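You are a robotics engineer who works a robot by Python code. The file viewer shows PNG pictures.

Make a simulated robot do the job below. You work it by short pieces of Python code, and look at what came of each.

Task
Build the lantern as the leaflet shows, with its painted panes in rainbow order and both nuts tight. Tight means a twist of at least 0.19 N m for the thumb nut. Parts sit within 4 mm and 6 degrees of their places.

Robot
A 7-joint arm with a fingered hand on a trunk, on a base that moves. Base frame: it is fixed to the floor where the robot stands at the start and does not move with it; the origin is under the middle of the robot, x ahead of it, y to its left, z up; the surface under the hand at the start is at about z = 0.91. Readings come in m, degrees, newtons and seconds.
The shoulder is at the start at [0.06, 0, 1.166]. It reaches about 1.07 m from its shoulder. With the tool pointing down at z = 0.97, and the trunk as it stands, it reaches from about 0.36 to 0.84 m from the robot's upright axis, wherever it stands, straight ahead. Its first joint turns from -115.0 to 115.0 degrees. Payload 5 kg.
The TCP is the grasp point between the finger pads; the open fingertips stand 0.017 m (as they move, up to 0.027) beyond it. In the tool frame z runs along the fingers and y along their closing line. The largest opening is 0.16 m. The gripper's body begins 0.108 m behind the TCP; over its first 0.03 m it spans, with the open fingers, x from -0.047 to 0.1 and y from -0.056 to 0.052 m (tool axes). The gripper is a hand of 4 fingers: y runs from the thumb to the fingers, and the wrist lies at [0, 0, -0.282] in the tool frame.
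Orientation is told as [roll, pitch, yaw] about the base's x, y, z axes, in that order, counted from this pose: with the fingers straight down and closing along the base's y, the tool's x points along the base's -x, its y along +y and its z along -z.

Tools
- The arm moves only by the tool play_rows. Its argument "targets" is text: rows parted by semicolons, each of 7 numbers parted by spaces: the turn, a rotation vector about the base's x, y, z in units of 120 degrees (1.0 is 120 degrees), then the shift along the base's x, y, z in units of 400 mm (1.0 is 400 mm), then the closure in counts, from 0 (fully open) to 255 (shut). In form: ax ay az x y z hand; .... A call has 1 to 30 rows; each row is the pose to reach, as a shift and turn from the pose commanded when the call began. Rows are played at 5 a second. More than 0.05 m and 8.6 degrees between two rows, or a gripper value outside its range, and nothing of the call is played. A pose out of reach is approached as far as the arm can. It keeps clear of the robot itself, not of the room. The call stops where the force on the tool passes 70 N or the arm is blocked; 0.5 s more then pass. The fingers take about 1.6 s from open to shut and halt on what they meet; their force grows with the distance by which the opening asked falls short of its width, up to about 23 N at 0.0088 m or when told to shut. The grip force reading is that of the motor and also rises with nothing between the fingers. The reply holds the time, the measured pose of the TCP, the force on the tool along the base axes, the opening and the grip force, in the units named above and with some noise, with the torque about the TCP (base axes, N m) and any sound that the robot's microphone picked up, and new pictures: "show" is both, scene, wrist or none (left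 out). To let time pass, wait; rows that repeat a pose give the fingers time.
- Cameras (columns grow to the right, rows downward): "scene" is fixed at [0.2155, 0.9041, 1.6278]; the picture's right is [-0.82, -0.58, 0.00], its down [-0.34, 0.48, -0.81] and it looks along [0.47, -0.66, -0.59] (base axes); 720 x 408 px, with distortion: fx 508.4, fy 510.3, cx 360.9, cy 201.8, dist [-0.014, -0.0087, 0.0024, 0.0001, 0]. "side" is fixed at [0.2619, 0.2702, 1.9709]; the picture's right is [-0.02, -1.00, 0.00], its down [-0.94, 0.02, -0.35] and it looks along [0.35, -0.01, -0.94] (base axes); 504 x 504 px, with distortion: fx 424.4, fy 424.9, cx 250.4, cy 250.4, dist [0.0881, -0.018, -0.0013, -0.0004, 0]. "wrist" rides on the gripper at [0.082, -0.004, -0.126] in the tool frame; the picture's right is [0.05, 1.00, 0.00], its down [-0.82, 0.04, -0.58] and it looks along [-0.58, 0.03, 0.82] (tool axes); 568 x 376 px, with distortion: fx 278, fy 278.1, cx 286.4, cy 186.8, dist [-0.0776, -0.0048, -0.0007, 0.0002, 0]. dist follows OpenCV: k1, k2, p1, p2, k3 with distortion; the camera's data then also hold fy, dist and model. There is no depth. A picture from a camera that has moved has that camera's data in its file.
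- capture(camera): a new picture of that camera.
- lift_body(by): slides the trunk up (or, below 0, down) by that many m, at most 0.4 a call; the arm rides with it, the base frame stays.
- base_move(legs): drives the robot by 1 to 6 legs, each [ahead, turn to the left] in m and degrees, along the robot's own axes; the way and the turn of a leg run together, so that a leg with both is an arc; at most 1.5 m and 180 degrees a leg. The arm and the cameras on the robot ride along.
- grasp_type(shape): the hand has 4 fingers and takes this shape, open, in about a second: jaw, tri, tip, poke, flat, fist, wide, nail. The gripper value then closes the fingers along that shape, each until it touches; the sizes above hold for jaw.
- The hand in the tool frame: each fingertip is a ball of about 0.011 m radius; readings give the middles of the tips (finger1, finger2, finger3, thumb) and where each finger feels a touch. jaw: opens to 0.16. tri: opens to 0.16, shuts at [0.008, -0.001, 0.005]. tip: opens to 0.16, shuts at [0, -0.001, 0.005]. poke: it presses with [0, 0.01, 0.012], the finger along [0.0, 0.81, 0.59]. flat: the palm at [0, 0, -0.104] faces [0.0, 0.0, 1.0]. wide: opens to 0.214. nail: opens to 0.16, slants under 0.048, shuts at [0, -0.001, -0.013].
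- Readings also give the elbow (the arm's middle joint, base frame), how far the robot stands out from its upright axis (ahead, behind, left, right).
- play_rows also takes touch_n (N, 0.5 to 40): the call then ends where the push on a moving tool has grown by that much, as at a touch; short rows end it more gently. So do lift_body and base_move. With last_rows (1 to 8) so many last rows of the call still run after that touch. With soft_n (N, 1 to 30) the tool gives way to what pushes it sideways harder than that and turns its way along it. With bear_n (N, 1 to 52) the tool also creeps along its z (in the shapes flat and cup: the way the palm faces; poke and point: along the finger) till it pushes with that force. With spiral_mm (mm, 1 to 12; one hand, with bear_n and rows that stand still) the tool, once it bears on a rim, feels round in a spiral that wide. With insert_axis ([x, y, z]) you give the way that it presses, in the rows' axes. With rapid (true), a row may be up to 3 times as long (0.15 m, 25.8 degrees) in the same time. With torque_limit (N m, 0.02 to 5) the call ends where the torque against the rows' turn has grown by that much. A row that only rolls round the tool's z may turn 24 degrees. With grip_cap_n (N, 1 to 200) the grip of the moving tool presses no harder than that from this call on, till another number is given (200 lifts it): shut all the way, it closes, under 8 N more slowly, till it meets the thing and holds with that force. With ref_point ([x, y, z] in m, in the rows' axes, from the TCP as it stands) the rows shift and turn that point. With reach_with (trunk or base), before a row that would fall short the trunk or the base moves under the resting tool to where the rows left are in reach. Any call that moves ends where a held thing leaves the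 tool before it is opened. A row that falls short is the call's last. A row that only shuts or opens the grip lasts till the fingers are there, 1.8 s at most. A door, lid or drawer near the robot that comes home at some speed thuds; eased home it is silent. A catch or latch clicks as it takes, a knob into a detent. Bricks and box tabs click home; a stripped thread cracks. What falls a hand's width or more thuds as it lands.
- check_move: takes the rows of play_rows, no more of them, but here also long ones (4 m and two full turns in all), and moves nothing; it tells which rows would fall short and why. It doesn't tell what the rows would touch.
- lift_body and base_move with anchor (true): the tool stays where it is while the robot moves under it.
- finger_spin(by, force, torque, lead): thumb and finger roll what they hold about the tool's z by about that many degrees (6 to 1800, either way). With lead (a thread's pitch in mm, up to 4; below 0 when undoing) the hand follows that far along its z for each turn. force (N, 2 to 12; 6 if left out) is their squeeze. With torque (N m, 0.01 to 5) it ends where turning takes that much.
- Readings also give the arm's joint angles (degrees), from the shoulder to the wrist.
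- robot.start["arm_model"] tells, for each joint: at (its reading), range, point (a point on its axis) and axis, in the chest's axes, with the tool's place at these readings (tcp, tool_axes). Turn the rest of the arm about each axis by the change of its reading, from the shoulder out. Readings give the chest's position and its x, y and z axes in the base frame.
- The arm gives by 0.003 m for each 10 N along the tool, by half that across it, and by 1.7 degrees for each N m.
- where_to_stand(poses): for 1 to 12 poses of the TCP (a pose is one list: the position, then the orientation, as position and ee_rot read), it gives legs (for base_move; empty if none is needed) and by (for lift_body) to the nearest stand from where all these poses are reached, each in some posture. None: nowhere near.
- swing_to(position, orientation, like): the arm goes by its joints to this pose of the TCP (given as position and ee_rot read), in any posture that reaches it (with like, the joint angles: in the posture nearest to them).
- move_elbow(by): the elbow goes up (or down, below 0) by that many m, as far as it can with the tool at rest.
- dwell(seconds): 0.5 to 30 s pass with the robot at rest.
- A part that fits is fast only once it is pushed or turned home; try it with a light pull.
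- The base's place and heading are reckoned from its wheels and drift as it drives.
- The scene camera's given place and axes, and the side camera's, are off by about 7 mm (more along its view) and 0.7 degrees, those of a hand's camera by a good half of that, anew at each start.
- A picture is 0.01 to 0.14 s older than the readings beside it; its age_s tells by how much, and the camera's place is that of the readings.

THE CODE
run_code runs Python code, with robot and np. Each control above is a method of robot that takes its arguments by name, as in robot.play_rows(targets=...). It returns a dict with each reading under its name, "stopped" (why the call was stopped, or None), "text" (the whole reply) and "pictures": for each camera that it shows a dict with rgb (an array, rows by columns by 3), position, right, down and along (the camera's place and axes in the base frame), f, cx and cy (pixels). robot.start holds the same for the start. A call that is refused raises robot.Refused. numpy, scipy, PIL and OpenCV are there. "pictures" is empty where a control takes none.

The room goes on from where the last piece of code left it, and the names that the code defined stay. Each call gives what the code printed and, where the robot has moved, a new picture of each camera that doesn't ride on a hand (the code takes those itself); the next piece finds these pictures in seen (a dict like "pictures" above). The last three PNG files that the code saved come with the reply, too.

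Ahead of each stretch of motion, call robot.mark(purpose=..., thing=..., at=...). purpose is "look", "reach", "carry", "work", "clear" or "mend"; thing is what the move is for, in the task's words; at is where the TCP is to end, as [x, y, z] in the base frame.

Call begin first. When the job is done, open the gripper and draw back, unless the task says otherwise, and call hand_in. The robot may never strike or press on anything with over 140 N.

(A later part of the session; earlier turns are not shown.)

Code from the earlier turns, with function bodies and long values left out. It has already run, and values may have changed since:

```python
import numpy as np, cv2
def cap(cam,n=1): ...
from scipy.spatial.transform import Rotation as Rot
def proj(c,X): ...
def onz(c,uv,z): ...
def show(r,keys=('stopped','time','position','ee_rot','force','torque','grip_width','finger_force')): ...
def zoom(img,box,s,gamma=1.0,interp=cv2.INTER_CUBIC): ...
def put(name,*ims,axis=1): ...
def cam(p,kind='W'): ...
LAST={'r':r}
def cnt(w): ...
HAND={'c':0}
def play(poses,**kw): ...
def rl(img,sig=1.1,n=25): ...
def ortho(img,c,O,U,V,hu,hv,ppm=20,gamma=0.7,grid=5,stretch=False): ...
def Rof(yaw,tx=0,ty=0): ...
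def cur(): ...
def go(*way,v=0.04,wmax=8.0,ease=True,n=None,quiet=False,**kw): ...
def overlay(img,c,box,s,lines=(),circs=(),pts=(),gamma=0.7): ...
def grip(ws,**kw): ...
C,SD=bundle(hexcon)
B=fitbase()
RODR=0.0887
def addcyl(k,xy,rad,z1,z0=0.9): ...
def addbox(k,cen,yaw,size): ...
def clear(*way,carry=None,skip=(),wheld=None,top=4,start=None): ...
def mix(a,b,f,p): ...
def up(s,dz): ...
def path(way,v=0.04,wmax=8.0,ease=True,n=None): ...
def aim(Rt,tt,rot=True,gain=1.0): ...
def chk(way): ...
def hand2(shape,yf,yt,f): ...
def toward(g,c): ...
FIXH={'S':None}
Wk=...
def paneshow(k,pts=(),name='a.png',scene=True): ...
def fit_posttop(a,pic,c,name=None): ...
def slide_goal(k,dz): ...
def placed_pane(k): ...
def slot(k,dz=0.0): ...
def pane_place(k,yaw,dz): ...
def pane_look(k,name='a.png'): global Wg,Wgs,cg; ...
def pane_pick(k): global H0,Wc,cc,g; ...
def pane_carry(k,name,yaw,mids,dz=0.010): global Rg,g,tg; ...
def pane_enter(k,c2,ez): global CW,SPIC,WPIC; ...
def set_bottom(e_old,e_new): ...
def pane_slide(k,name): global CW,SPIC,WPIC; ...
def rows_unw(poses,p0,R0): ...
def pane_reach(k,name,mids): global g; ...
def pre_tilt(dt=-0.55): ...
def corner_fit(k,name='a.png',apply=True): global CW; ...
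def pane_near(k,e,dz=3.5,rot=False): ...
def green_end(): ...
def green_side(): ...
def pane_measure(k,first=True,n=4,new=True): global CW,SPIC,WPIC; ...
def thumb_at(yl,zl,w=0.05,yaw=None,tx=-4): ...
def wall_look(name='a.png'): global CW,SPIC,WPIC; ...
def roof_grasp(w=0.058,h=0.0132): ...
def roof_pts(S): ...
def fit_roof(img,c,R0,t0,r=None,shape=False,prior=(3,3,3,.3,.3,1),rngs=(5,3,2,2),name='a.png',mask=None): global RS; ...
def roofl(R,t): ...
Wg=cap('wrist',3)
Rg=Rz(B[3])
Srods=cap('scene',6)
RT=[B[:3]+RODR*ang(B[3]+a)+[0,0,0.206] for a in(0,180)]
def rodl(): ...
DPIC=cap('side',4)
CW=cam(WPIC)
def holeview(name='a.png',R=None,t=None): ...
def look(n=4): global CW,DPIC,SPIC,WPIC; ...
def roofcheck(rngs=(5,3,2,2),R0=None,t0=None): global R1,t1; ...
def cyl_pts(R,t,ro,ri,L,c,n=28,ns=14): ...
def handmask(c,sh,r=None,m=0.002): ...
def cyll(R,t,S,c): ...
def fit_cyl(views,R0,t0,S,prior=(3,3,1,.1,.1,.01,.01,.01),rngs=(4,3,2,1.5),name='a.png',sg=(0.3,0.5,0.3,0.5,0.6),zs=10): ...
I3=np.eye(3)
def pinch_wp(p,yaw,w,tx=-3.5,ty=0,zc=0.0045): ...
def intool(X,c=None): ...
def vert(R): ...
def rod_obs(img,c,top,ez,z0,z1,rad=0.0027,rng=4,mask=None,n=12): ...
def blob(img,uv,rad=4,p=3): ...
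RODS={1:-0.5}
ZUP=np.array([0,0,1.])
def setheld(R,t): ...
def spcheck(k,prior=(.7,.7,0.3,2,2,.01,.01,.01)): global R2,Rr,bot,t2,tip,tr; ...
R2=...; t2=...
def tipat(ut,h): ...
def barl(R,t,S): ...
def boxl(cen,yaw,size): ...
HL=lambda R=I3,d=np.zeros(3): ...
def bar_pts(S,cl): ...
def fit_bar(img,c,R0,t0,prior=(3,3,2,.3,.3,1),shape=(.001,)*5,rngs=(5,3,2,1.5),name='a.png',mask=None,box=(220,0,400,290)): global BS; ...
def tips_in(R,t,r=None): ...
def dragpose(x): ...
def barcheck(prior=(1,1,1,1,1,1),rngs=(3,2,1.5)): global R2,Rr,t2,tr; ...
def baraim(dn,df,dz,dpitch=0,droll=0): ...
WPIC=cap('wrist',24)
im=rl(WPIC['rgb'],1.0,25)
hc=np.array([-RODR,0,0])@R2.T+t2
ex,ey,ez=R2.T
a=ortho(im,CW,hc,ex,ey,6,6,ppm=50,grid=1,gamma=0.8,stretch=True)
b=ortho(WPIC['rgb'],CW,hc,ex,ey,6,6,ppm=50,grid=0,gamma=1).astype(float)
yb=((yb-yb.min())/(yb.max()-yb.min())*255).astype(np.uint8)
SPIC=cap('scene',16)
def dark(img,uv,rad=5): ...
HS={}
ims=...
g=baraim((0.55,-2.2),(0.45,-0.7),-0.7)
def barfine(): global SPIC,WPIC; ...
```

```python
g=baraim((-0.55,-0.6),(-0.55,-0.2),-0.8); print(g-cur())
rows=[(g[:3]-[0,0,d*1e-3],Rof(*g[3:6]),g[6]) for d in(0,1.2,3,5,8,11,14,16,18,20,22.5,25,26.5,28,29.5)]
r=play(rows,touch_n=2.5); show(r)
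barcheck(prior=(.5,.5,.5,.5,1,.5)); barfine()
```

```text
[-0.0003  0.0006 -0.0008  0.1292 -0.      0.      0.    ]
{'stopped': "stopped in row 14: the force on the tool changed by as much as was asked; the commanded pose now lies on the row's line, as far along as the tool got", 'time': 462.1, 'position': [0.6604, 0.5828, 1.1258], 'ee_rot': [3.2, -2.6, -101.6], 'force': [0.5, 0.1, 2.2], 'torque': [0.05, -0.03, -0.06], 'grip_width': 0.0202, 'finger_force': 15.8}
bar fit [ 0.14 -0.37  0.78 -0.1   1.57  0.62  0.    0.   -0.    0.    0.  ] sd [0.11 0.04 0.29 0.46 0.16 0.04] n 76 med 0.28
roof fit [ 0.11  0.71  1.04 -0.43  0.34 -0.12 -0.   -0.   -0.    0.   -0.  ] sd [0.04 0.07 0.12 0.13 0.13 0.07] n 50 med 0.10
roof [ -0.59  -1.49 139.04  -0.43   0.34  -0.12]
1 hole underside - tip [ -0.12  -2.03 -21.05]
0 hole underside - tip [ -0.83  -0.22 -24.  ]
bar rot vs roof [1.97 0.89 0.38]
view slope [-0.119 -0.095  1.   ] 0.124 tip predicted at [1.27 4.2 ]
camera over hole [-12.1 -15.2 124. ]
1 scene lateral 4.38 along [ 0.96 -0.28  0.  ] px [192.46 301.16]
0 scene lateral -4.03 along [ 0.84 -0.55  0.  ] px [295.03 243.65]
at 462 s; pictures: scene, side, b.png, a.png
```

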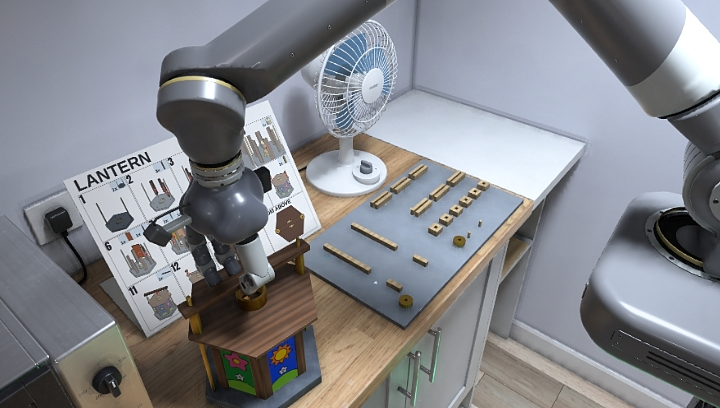

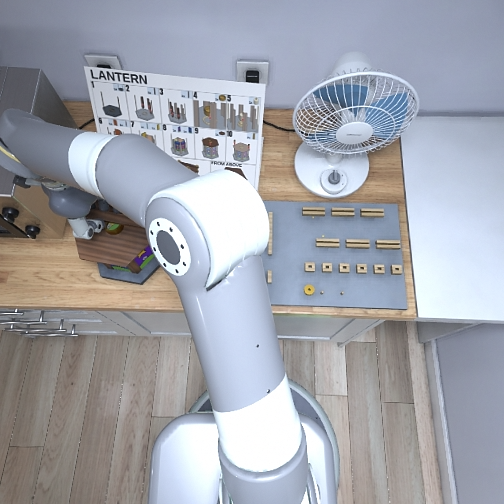

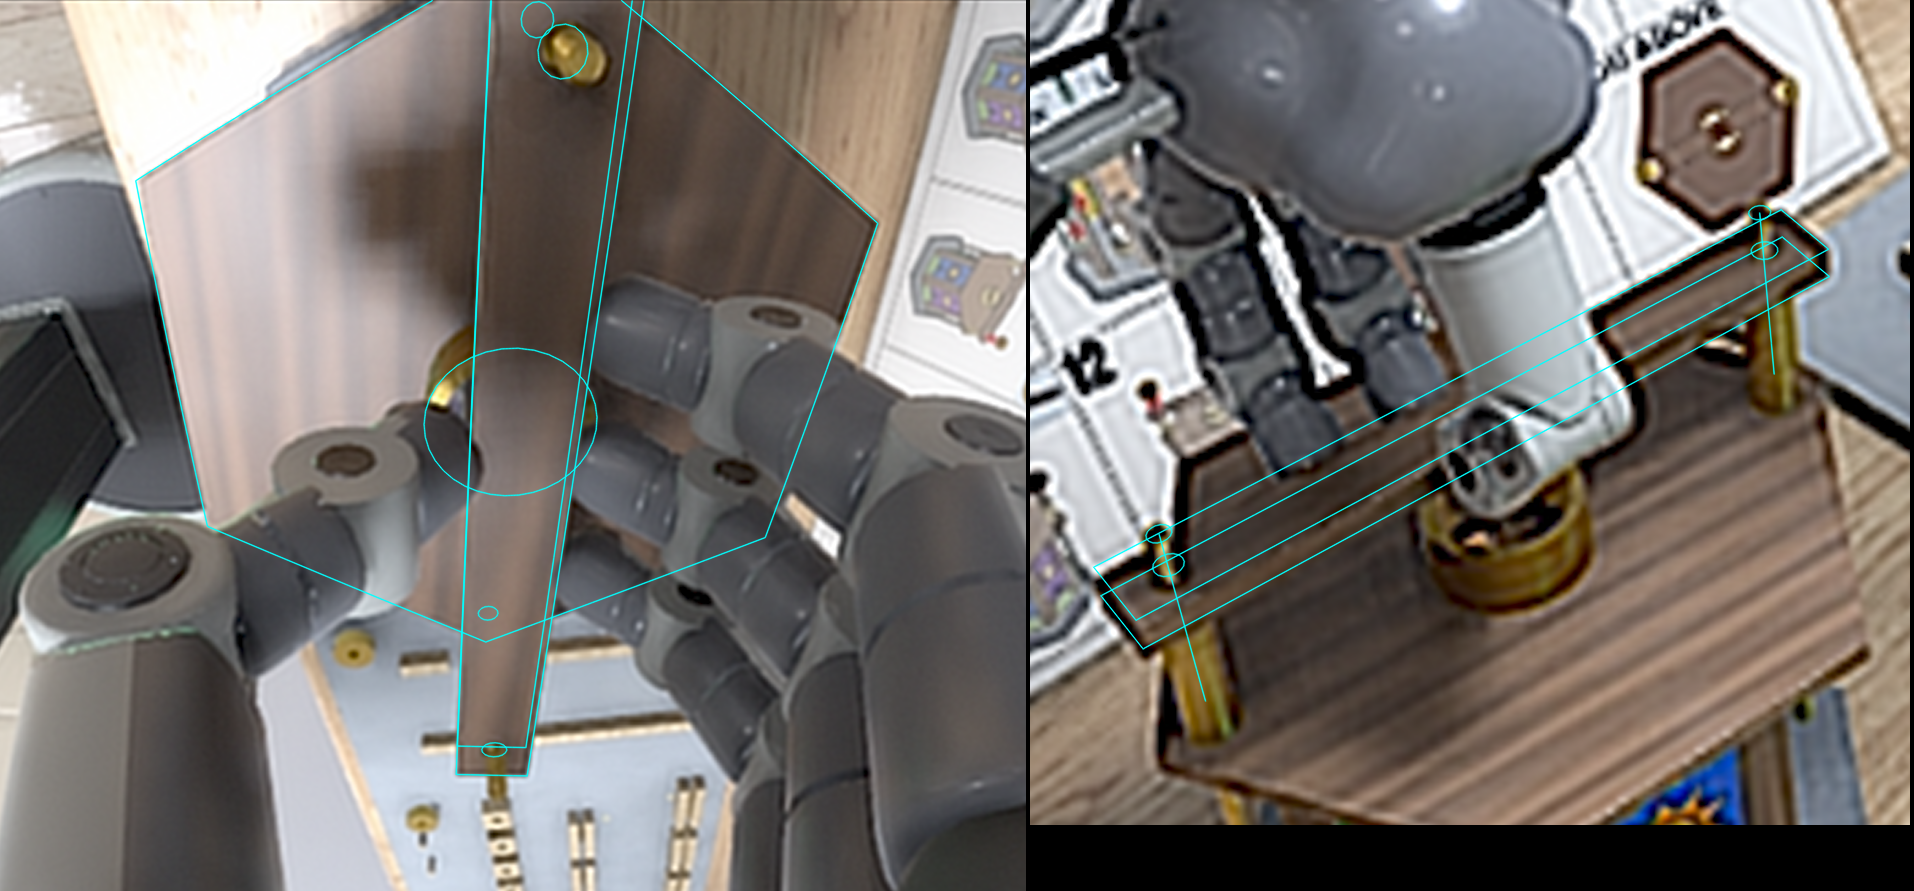

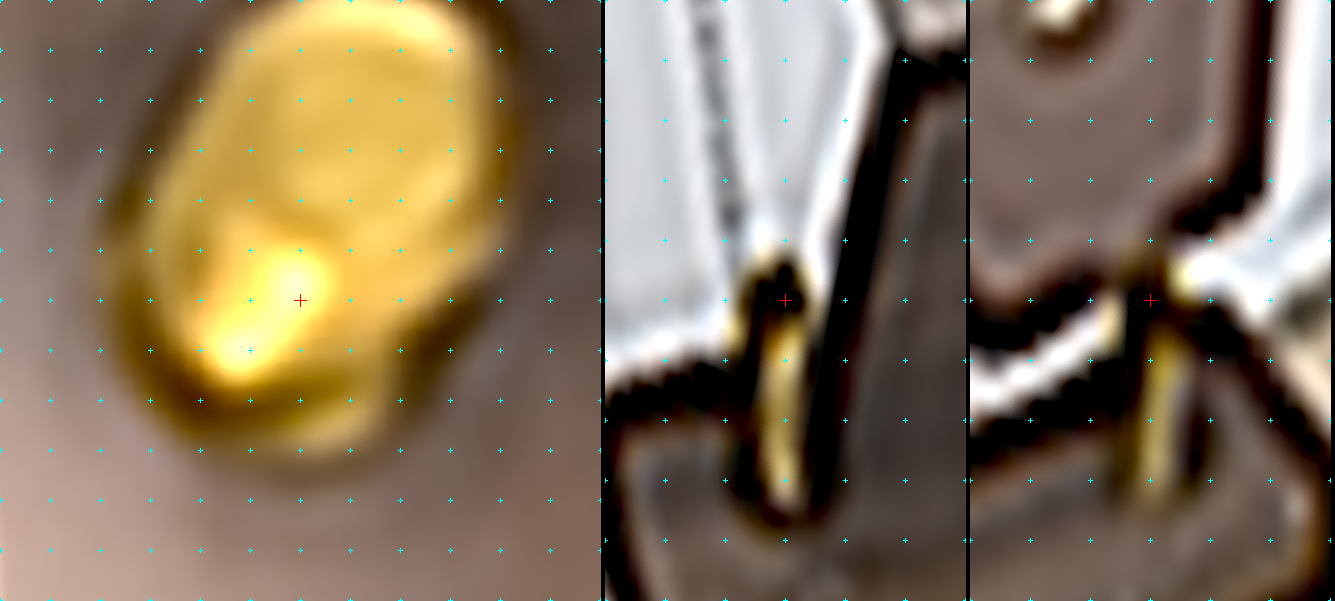

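```python
BARW=(R2.copy(),t2.copy())
NS=np.array([13.2,3.0,13.])
NP={}
for k,p in(('nutA',(0.5325,0.325,0.934)),('nutB',(0.5295,0.1125,0.934))):
    V=[(SPIC['rgb'],C['S'],None)]+([(DPIC['rgb'],C['D'],None)] if k=='nutB' else [])
    R,t,S=fit_cyl(V,I3,np.array(p),NS,prior=(3,3,2 if k=='nutB' else .3,.01,.01,1,.5,3),rngs=(2,1.5,1.5),name='a.png' if k=='nutA' else None,sg=(0.3,0.5,0.3,0.3,99),zs=20); print(S); NP[k]=t
ims=[]
for pic,c,k in((Wg,cam(Wg),'nutA'),(Wk,cam(Wk),'nutB'),(WPIC,CW,'nutA'),(Wg,cam(Wg),'nutB')):
    u=proj(c,NP[k]).round().astype(int); ims.append(overlay(rl(pic['rgb']),c,(u[0]-22,u[1]-26,u[0]+22,u[1]+20),10,[]))
    d=c['t']-NP[k]; print(k,np.linalg.norm(d).round(3),np.degrees(np.arccos(d[2]/np.linalg.norm(d))).round(1))
put('b.png',*ims)
put('c.png',ortho(rl(SPIC['rgb']),C['S'],[0.56,0.22,0.932],[0,-1,0],[1,0,0],170,80,ppm=5,grid=20))
```

```text
cyl fit [-0.27  0.22 -0.    0.    0.   -0.22 -0.25 -4.13] sd [0.19 0.33 0.3  0.01 0.01 0.09 0.25 0.47] n [68] med [0.09] t [0.5322 0.3252 0.934 ]
[12.9818  2.7495  8.8655]
cyl fit [ 0.5   0.07 -0.12 -0.   -0.   -0.65 -0.09 -2.92] sd [0.14 0.18 0.32 0.01 0.01 0.09 0.23 0.5 ] n [66, 68] med [0.1, 0.12] t [0.53   0.1126 0.9339]
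[12.55    2.9063 10.083 ]
nutA 0.258 52.0
nutB 0.327 44.7
nutA 0.487 49.5
nutB 0.333 61.5
at 462 s; pictures: a.png, b.png, c.png
```

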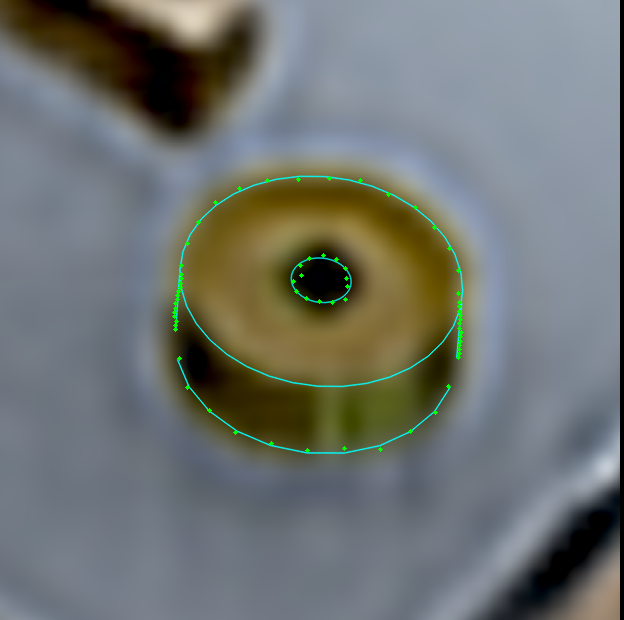

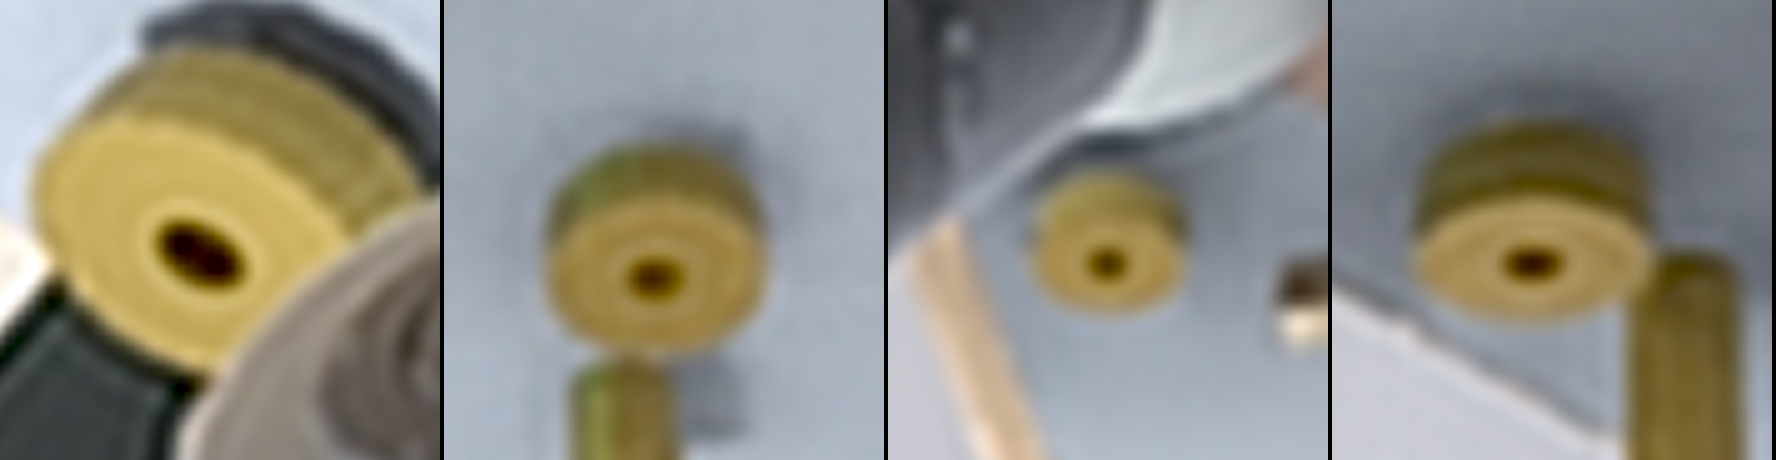

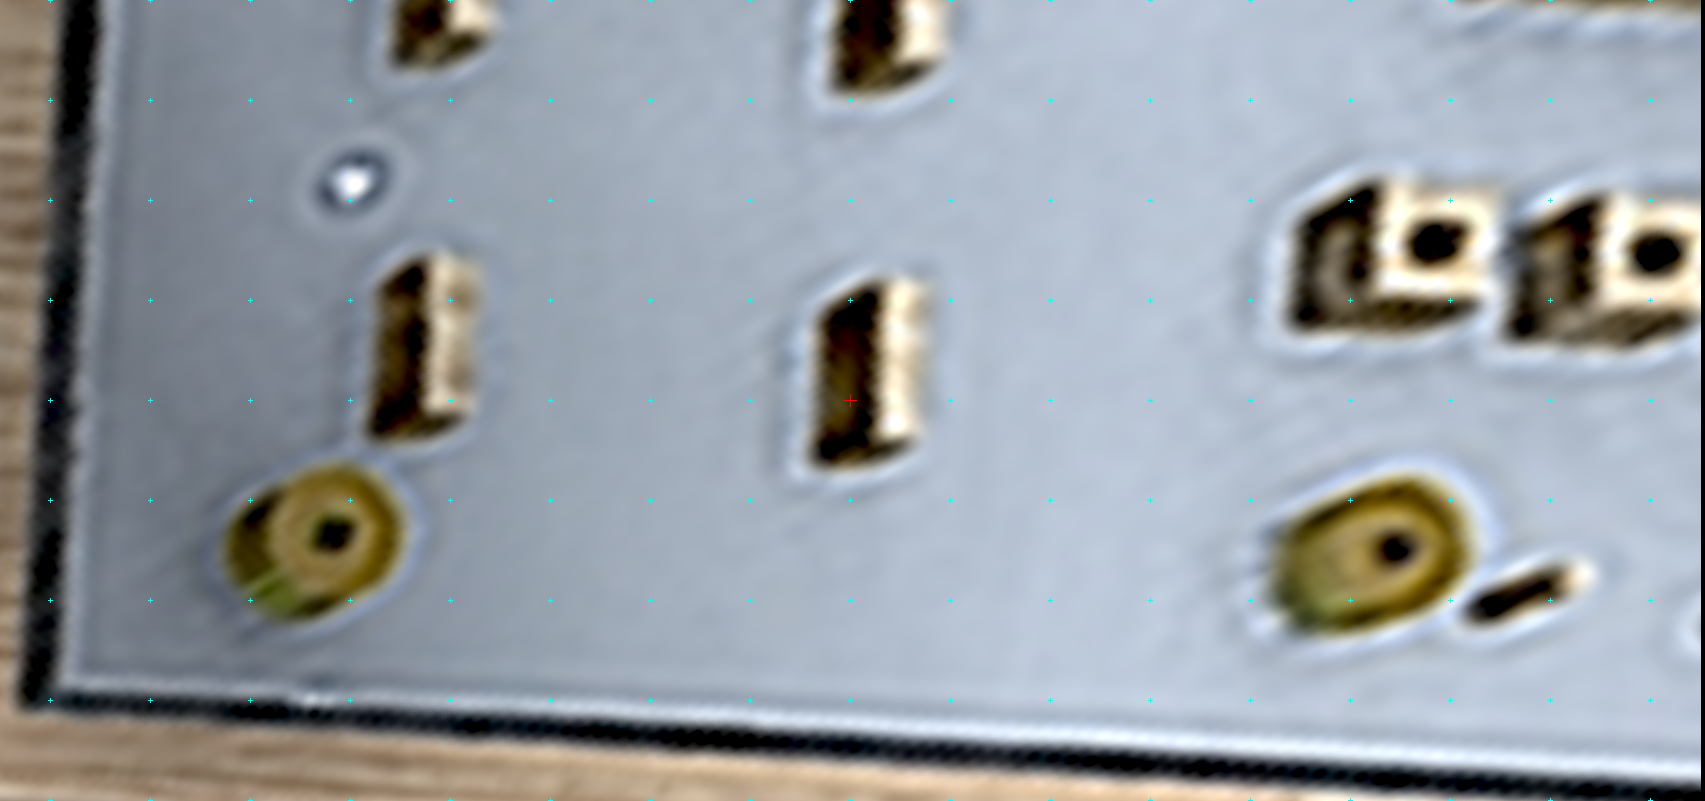

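```python
addbox('bar',B[:3]+[0,0,0.138+0.045+0.005],B[3],[0.205,0.022,0.010]); FIXH['S']=None
for k,y_ in(('rail1',0.2985),('rail2',0.2075)): addbox(k,[0.682,y_-0.003,0.926],-3.4,[0.125,0.011,0.012])
addcyl('pinA',(0.5223,0.0803),0.003,0.94); addcyl('pinB',(0.5196,0.0306),0.003,0.94)
put('a.png',overlay(rl(SPIC['rgb']),C['S'],(310,210,470,320),10,sum([boxl(np.array([0.682,y_-0.003,0.926]),-3.4,[0.125,0.011,0.012])[:1] for y_ in(0.2985,0.2075)],[])))
NS=np.array([13.1,2.9,10.])
gN=pinch_wp(NP['nutA']+[-0.001,0.001,0.001],-76,0.040,tx=-3.0); print(gN)
s=cur(); s[6]=cnt(0.036); w1=up(s,0.035); w2=mix(s,gN,0.15,[0.640,0.55,1.185]); w2[6]=s[6]
clear(w1,w2,start=s)
FIXH['S']=hand2('tip',90,93,0); clear(up(w2,0.001),start=w2)
WAY=[mix(s,gN,0.6,[0.575,0.40,1.15]),mix(s,gN,0.97,[0.538,0.335,1.03]),up(gN,0.03)]
clear(WAY[0],start=w2); FIXH['S']=hand2('tip',55,58,0); clear(WAY[1],start=WAY[0]); FIXH['S']=hand2('tip',30.5,33,0); clear(WAY[2],start=WAY[1]); clear(gN,start=WAY[2],top=7)
FIXH['S']=hand2('tip',22,24,1); clear(up(gN,0.001),start=gN,top=7); FIXH['S']=None; chk([w1,w2]+WAY+[gN])
for k in(0,1):
    q=pinch_wp(np.r_[RT[k][:2],B[2]+0.2],-102.4,0.03); FIXH['S']=hand2('tip',30,33,0); clear(up(q,0.05),start=q,top=7); FIXH['S']=hand2('tip',22,24,1); clear(up(q,0.05),start=q,top=7)
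FIXH['S']=None
```

```text
[  0.5318   0.3285   0.9426 -76.      -3.       0.     191.    ]
clear: hand-bar 6mm @0.00 [28.0, 28.0, 8.0]; hand-chim 23mm @0.00 [-2.0, -31.0, 7.0]; hand-sp180 38mm @0.00 [28.0, 28.0, 8.0]; hand-roof 41mm @0.00 [-2.0, -31.0, 7.0]
clear: hand-bar 79mm @0.00 [-2.0, 90.0, 8.0]; hand-roof 93mm @0.00 [-2.0, -93.0, 7.0]; hand-chim 99mm @0.00 [-2.0, 90.0, 8.0]; hand-rod0 101mm @0.00 [-2.0, 90.0, 8.0]
clear: hand-bar 46mm @0.71 [-2.0, 90.0, 8.0]; hand-rod0 49mm @0.62 [-2.0, 90.0, 8.0]; hand-sp0 59mm @0.65 [-2.0, 90.0, 8.0]; hand-roof 81mm @0.68 [-2.0, 90.0, 8.0]
clear: hand-bar 42mm @0.34 [37.0, 102.0, -26.0]; hand-rod0 51mm @0.24 [37.0, 99.0, -29.0]; hand-roof 52mm @0.62 [28.0, 124.0, -11.0]; hand-sp0 54mm @0.38 [37.0, 102.0, -26.0]
clear: hand-nutA 22mm @0.92 [-2.0, -33.0, 7.0]; hand-table 31mm @0.92 [-2.0, -33.0, 7.0]; hand-blkA 34mm @0.92 [-2.0, 30.0, 8.0]; hand-rail1 54mm @0.92 [-32.0, 124.0, -11.0]
clear: hand-table 1mm @0.83 [-2.0, -33.0, 7.0]; hand-nutA 6mm @0.83 [-2.0, -33.0, 7.0]; hand-blkA 17mm @0.83 [-2.0, 30.0, 8.0]; hand-rail1 28mm @0.83 [-32.0, 124.0, -11.0]; hand-base 80mm @0.83 [28.0, 124.0, -11.0]; hand-rod0 84mm @0.00 [28.0, 124.0, -11.0]; hand-roof 88mm @0.00 [37.0, 86.0, -67.0]
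clear: hand-nutA -3mm @0.00 [-2.0, -24.0, 7.0]; hand-table 3mm @0.00 [-2.0, -24.0, 7.0]; hand-rail1 9mm @0.00 [-32.0, 96.0, 8.0]; hand-blkA 15mm @0.00 [-2.0, 22.0, 8.0]; hand-base 85mm @0.00 [28.0, 96.0, 8.0]; hand-rod0 92mm @0.00 [37.0, 96.0, -20.0]; hand-rail2 97mm @0.00 [-41.0, 85.0, -14.0]
every row is in reach
clear: hand-bar 10mm @0.00 [-2.0, -33.0, 7.0]; hand-rod0 16mm @0.00 [-2.0, -33.0, 7.0]; hand-sp0 19mm @0.00 [-2.0, -33.0, 7.0]; hand-roof 51mm @0.00 [-2.0, -33.0, 7.0]; hand-post0 64mm @0.00 [-2.0, -33.0, 7.0]; hand-Lpur 66mm @0.00 [-2.0, -33.0, 7.0]; hand-Lred 71mm @0.00 [-2.0, 30.0, 8.0]
clear: hand-bar 4mm @0.00 [-2.0, -24.0, 7.0]; hand-rod0 7mm @0.00 [-2.0, -24.0, 7.0]; hand-sp0 13mm @0.00 [-2.0, -24.0, 7.0]; hand-roof 52mm @0.00 [-2.0, -24.0, 7.0]; hand-post0 63mm @0.00 [-2.0, -24.0, 7.0]; hand-Lpur 65mm @0.00 [-2.0, -24.0, 7.0]; hand-Lred 69mm @0.00 [-2.0, 22.0, 8.0]
clear: hand-bar 10mm @0.00 [-2.0, -33.0, 7.0]; hand-rod180 16mm @0.00 [-2.0, -33.0, 7.0]; hand-sp180 19mm @0.00 [-2.0, -33.0, 7.0]; hand-roof 51mm @0.00 [-2.0, -33.0, 7.0]; hand-post180 64mm @0.00 [-2.0, -33.0, 7.0]; hand-Lgrn 66mm @0.00 [-2.0, -33.0, 7.0]; hand-Lyel 71mm @0.00 [-2.0, 30.0, 8.0]
clear: hand-bar 4mm @0.00 [-2.0, -24.0, 7.0]; hand-rod180 7mm @0.00 [-2.0, -24.0, 7.0]; hand-sp180 13mm @0.00 [-2.0, -24.0, 7.0]; hand-roof 52mm @0.00 [-2.0, -24.0, 7.0]; hand-post180 63mm @0.00 [-2.0, -24.0, 7.0]; hand-Lgrn 65mm @0.00 [-2.0, -24.0, 7.0]; hand-oven 68mm @0.00 [37.0, 82.0, -20.0]
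at 462 s; pictures: scene, side, a.png
```

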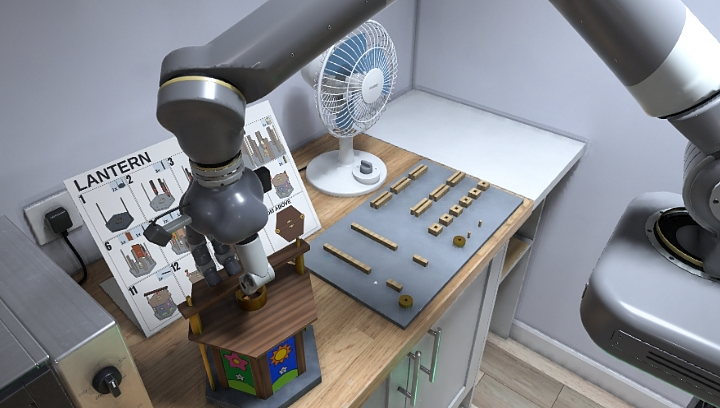

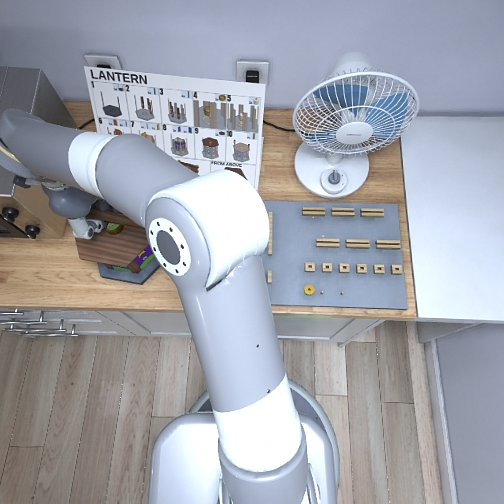

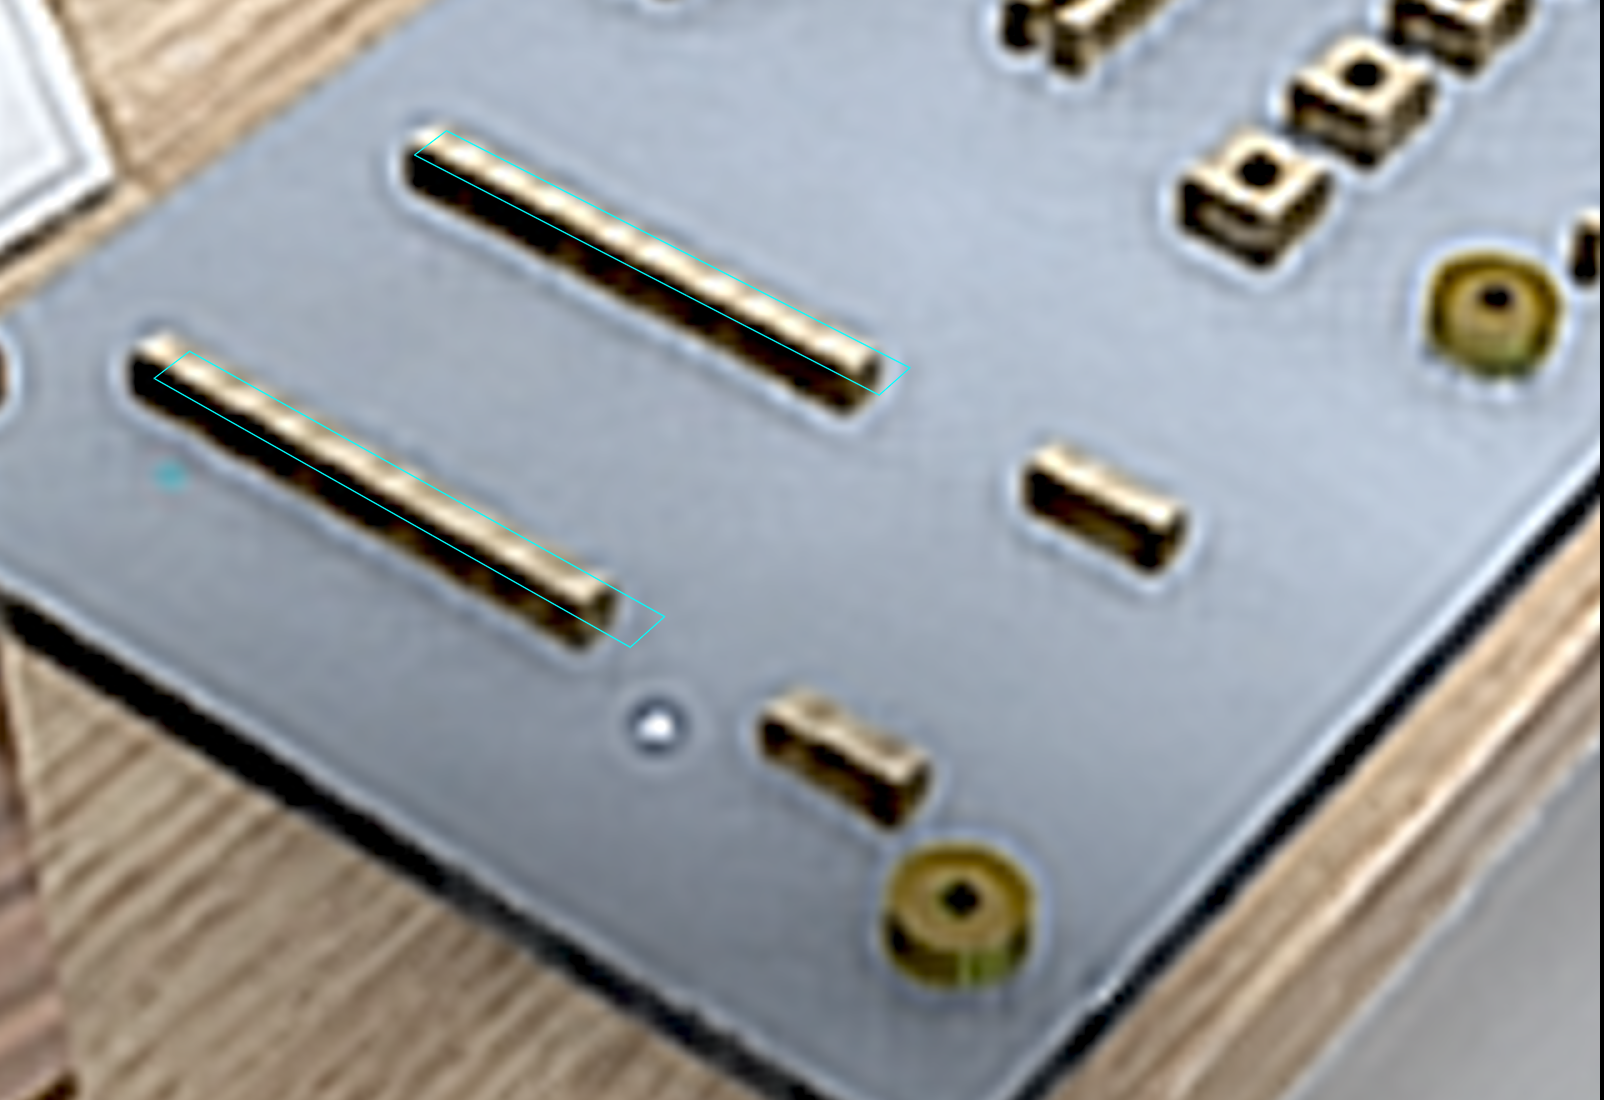

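```python
robot.mark(purpose='clear',thing='bar',at=[float(v) for v in w2[:3]])
r=grip([0.036],grip_cap_n=200)
r=go(w1,w2,v=0.03,ease='out')
Wtop=cap('wrist',6)
robot.mark(purpose='reach',thing='thumb nut',at=[float(v) for v in gN[:3]])
r=robot.grasp_type(shape='tip'); LAST['r']=r; HAND['c']=0; show(r)
r=go(*WAY,v=0.04,ease='soft')
look(8); print(r['fingertips']); Sbar=SPIC; Dbar=DPIC
m=handmask(CW,WPIC['rgb'].shape)
R1,t1,S_=fit_cyl([(WPIC['rgb'],CW,m)],I3,NP['nutA']+[-0.001,0.001,0.001],NS,prior=(3,3,1.5,.01,.01,.3,.5,1.5),rngs=(6,4,2,1.5),name='a.png',sg=(0.3,0.5,0.5,0.5,0.4)); print(S_)
put('b.png',zoom(rl(WPIC['rgb']),(180,60,400,230),5))
put('c.png',overlay(rl(SPIC['rgb']),C['S'],(150,210,350,408),5,rodl()),zoom(rl(DPIC['rgb']),(55,170,185,290),6))
```

```text
{'stopped': None, 'time': 463.2, 'position': [0.6602, 0.5829, 1.1254], 'ee_rot': [3.2, -2.7, -101.4], 'force': [-0.6, -0.4, -0.2], 'torque': [-0.03, 0.0, 0.02], 'grip_width': 0.0368, 'finger_force': 0.0}
[[0.0298, 0.0282, 0.0058], [-0.0001, 0.0283, 0.0056], [-0.0303, 0.0284, 0.007], [0.0, -0.0302, 0.0034]] {}
{'stopped': None, 'time': 465.2, 'position': [0.639, 0.55, 1.1851], 'ee_rot': [3.1, -2.6, -97.7], 'force': [-0.8, 0.3, -0.3], 'torque': [-0.03, 0.01, -0.03], 'grip_width': 0.0369, 'finger_force': 0.0}
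{'stopped': None, 'time': 466.1, 'position': [0.6391, 0.5498, 1.1851], 'ee_rot': [3.1, -2.6, -97.7], 'force': [-0.2, 0.4, 0.4], 'torque': [-0.02, 0.0, 0.0], 'grip_width': 0.1598, 'finger_force': 0.1}
{'stopped': None, 'time': 469.6, 'position': [0.5312, 0.3281, 0.9731], 'ee_rot': [3.1, 0.0, -75.6], 'force': [-0.4, 0.3, -0.5], 'torque': [0.0, -0.03, -0.03], 'grip_width': 0.0383, 'finger_force': 0.0}
[[0.0301, 0.1243, -0.0155], [0.0003, 0.029, 0.0056], [-0.0303, 0.1232, -0.014], [-0.0007, -0.0329, 0.0041]]
cyl fit [ 1.48 -1.83  0.37  0.   -0.    0.02  0.57 -1.41] sd [0.3  0.66 1.35 0.01 0.01 0.11 0.11 0.45] n [75] med [0.18] t [0.5327 0.3244 0.9354]
[13.117   3.4715  8.5945]
at 470 s; pictures: scene, side, a.png, b.png, c.png
```

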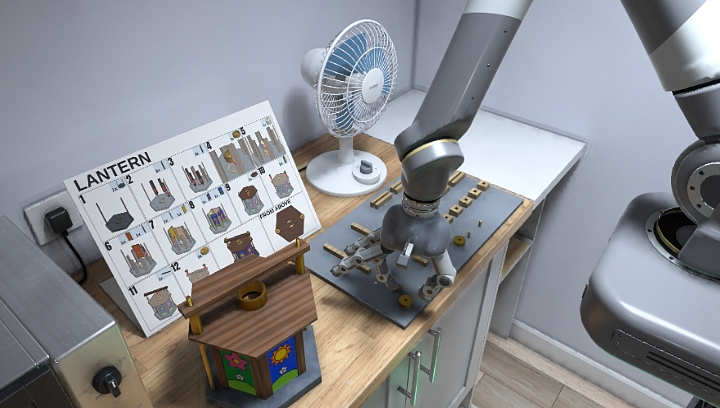

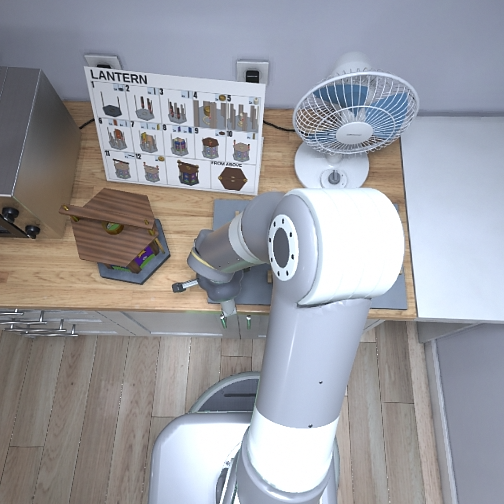

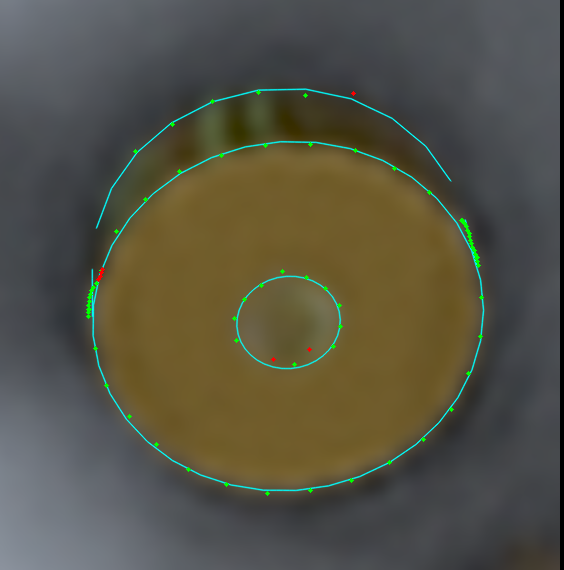

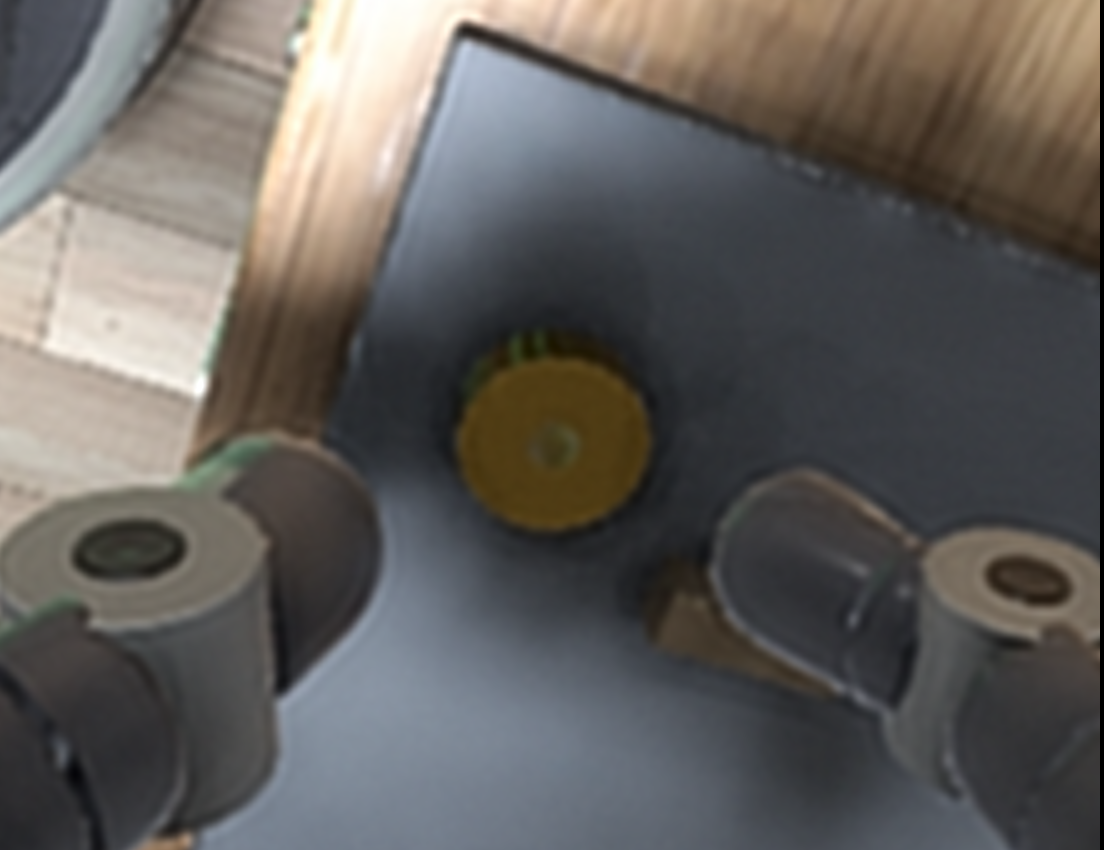

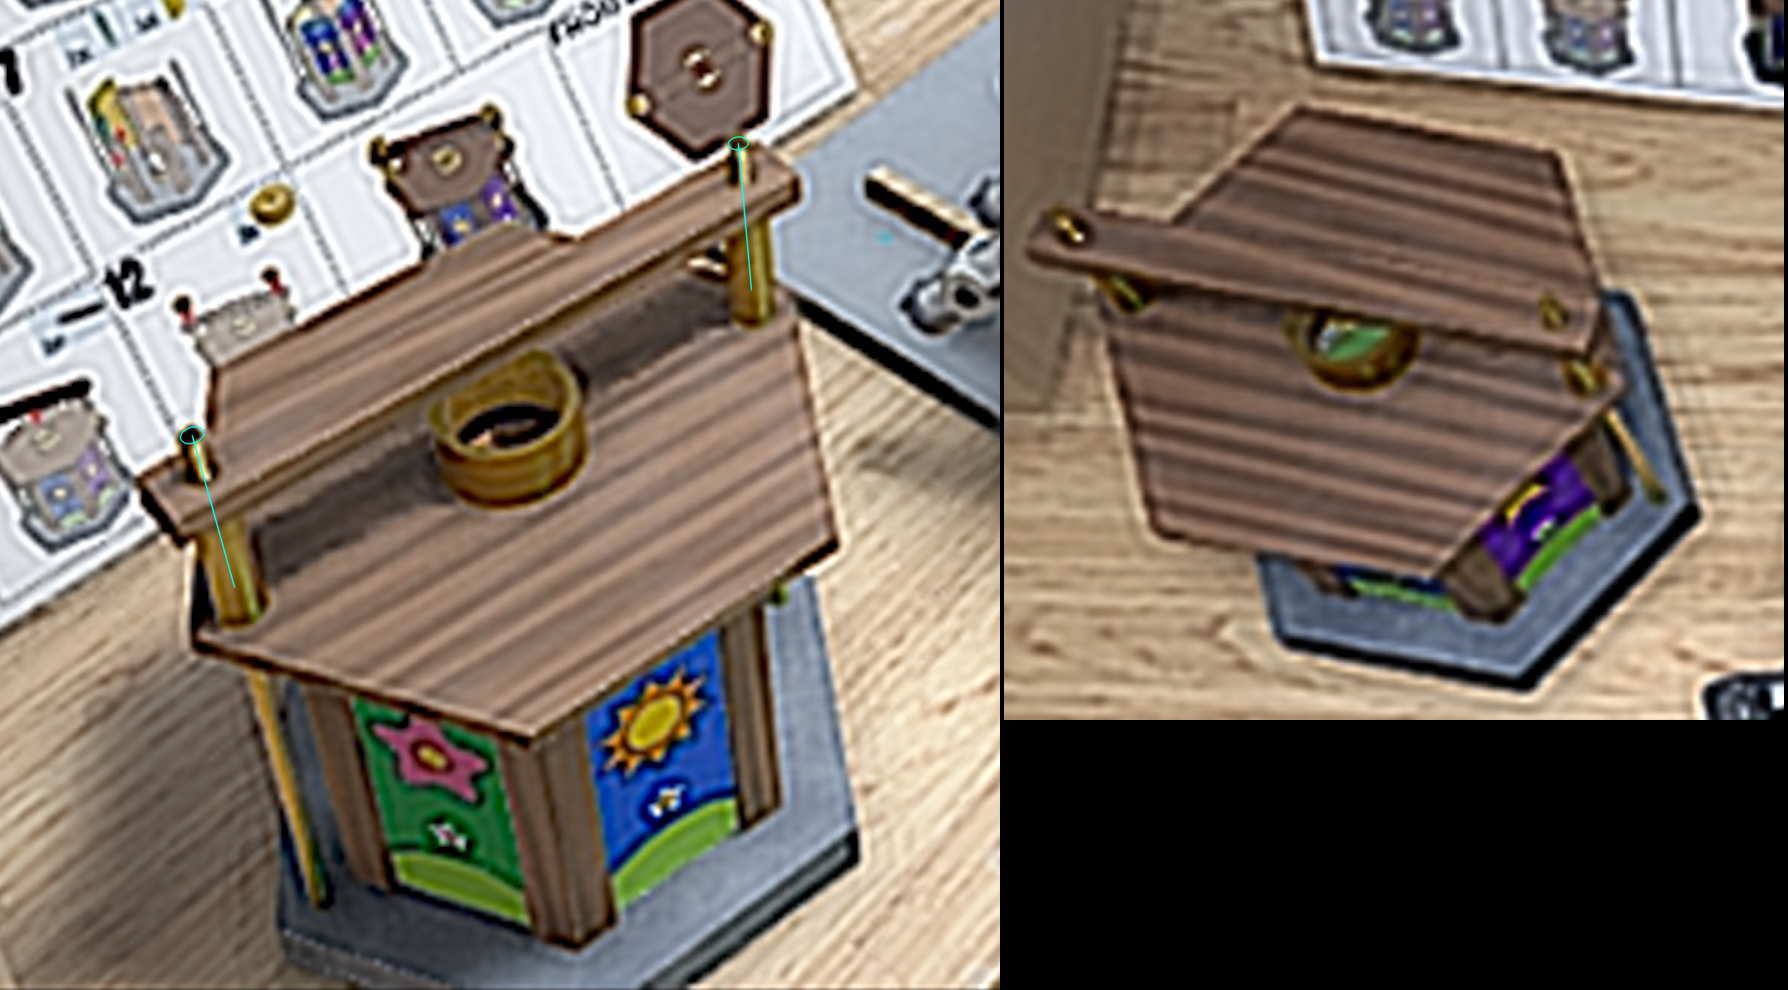

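```python
tN=t1.copy(); gN=pinch_wp(tN-[0,0,0.002],-76,0.032,tx=-3.0); gN[:3]+=Rof(*gN[3:6])@[0,-0.0012,0]; g=toward(gN,CW); print(g-cur())
rows=path([cur(),up(g,0.012)],n=4)+[(g[:3]+[0,0,d*1e-3],Rof(*g[3:6]),g[6]) for d in(8,5,3,2,1,0)]
r=play(rows,touch_n=1.8); show(r); print(r.get('touch'),r['fingertips'])
look(8); m=handmask(CW,WPIC['rgb'].shape,m=0.001); NS=np.array([13.1,3.3,9.0])
R1,t1,S_=fit_cyl([(WPIC['rgb'],CW,m)],I3,tN,NS,prior=(3,3,1.0,.01,.01,.1,.5,1.5),rngs=(6,4,2,1.5),name='a.png',sg=(0.3,0.5,0.5,0.5,0.4)); print(S_,intool(t1).round(1))
put('b.png',zoom(rl(WPIC['rgb']),(180,90,400,230),5),zoom(rl(SPIC['rgb']),(375,270,445,325),10))
```

```text
[ 0.0018 -0.0017 -0.0327  0.      0.      0.     13.    ]
{'stopped': "stopped in row 9: the force on the tool changed by as much as was asked; the commanded pose now lies on the row's line, as far along as the tool got", 'time': 471.9, 'position': [0.5328, 0.3278, 0.9435], 'ee_rot': [3.1, 0.0, -75.7], 'force': [0.0, -1.2, 0.7], 'torque': [-0.01, 0.02, 0.0], 'grip_width': 0.0336, 'finger_force': 0.1}
[None, None, None, [-0.0059, -0.0328, 0.018]] [[0.0297, 0.1219, -0.0129], [0.0, 0.0259, 0.0061], [-0.0298, 0.1241, -0.0148], [-0.0001, -0.0284, 0.0043]]
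cyl fit [-0.04  1.23 -0.2   0.    0.   -0.01  0.04 -8.77] sd [0.2  0.43 0.74 0.01 0.01 0.07 0.11 0.29] n [61] med [0.08] t [0.5327 0.3256 0.9352]
[13.0881  3.3395  0.2295] [ 0.4 -0.5  4.8]
at 472 s; pictures: scene, side, a.png, b.png
```

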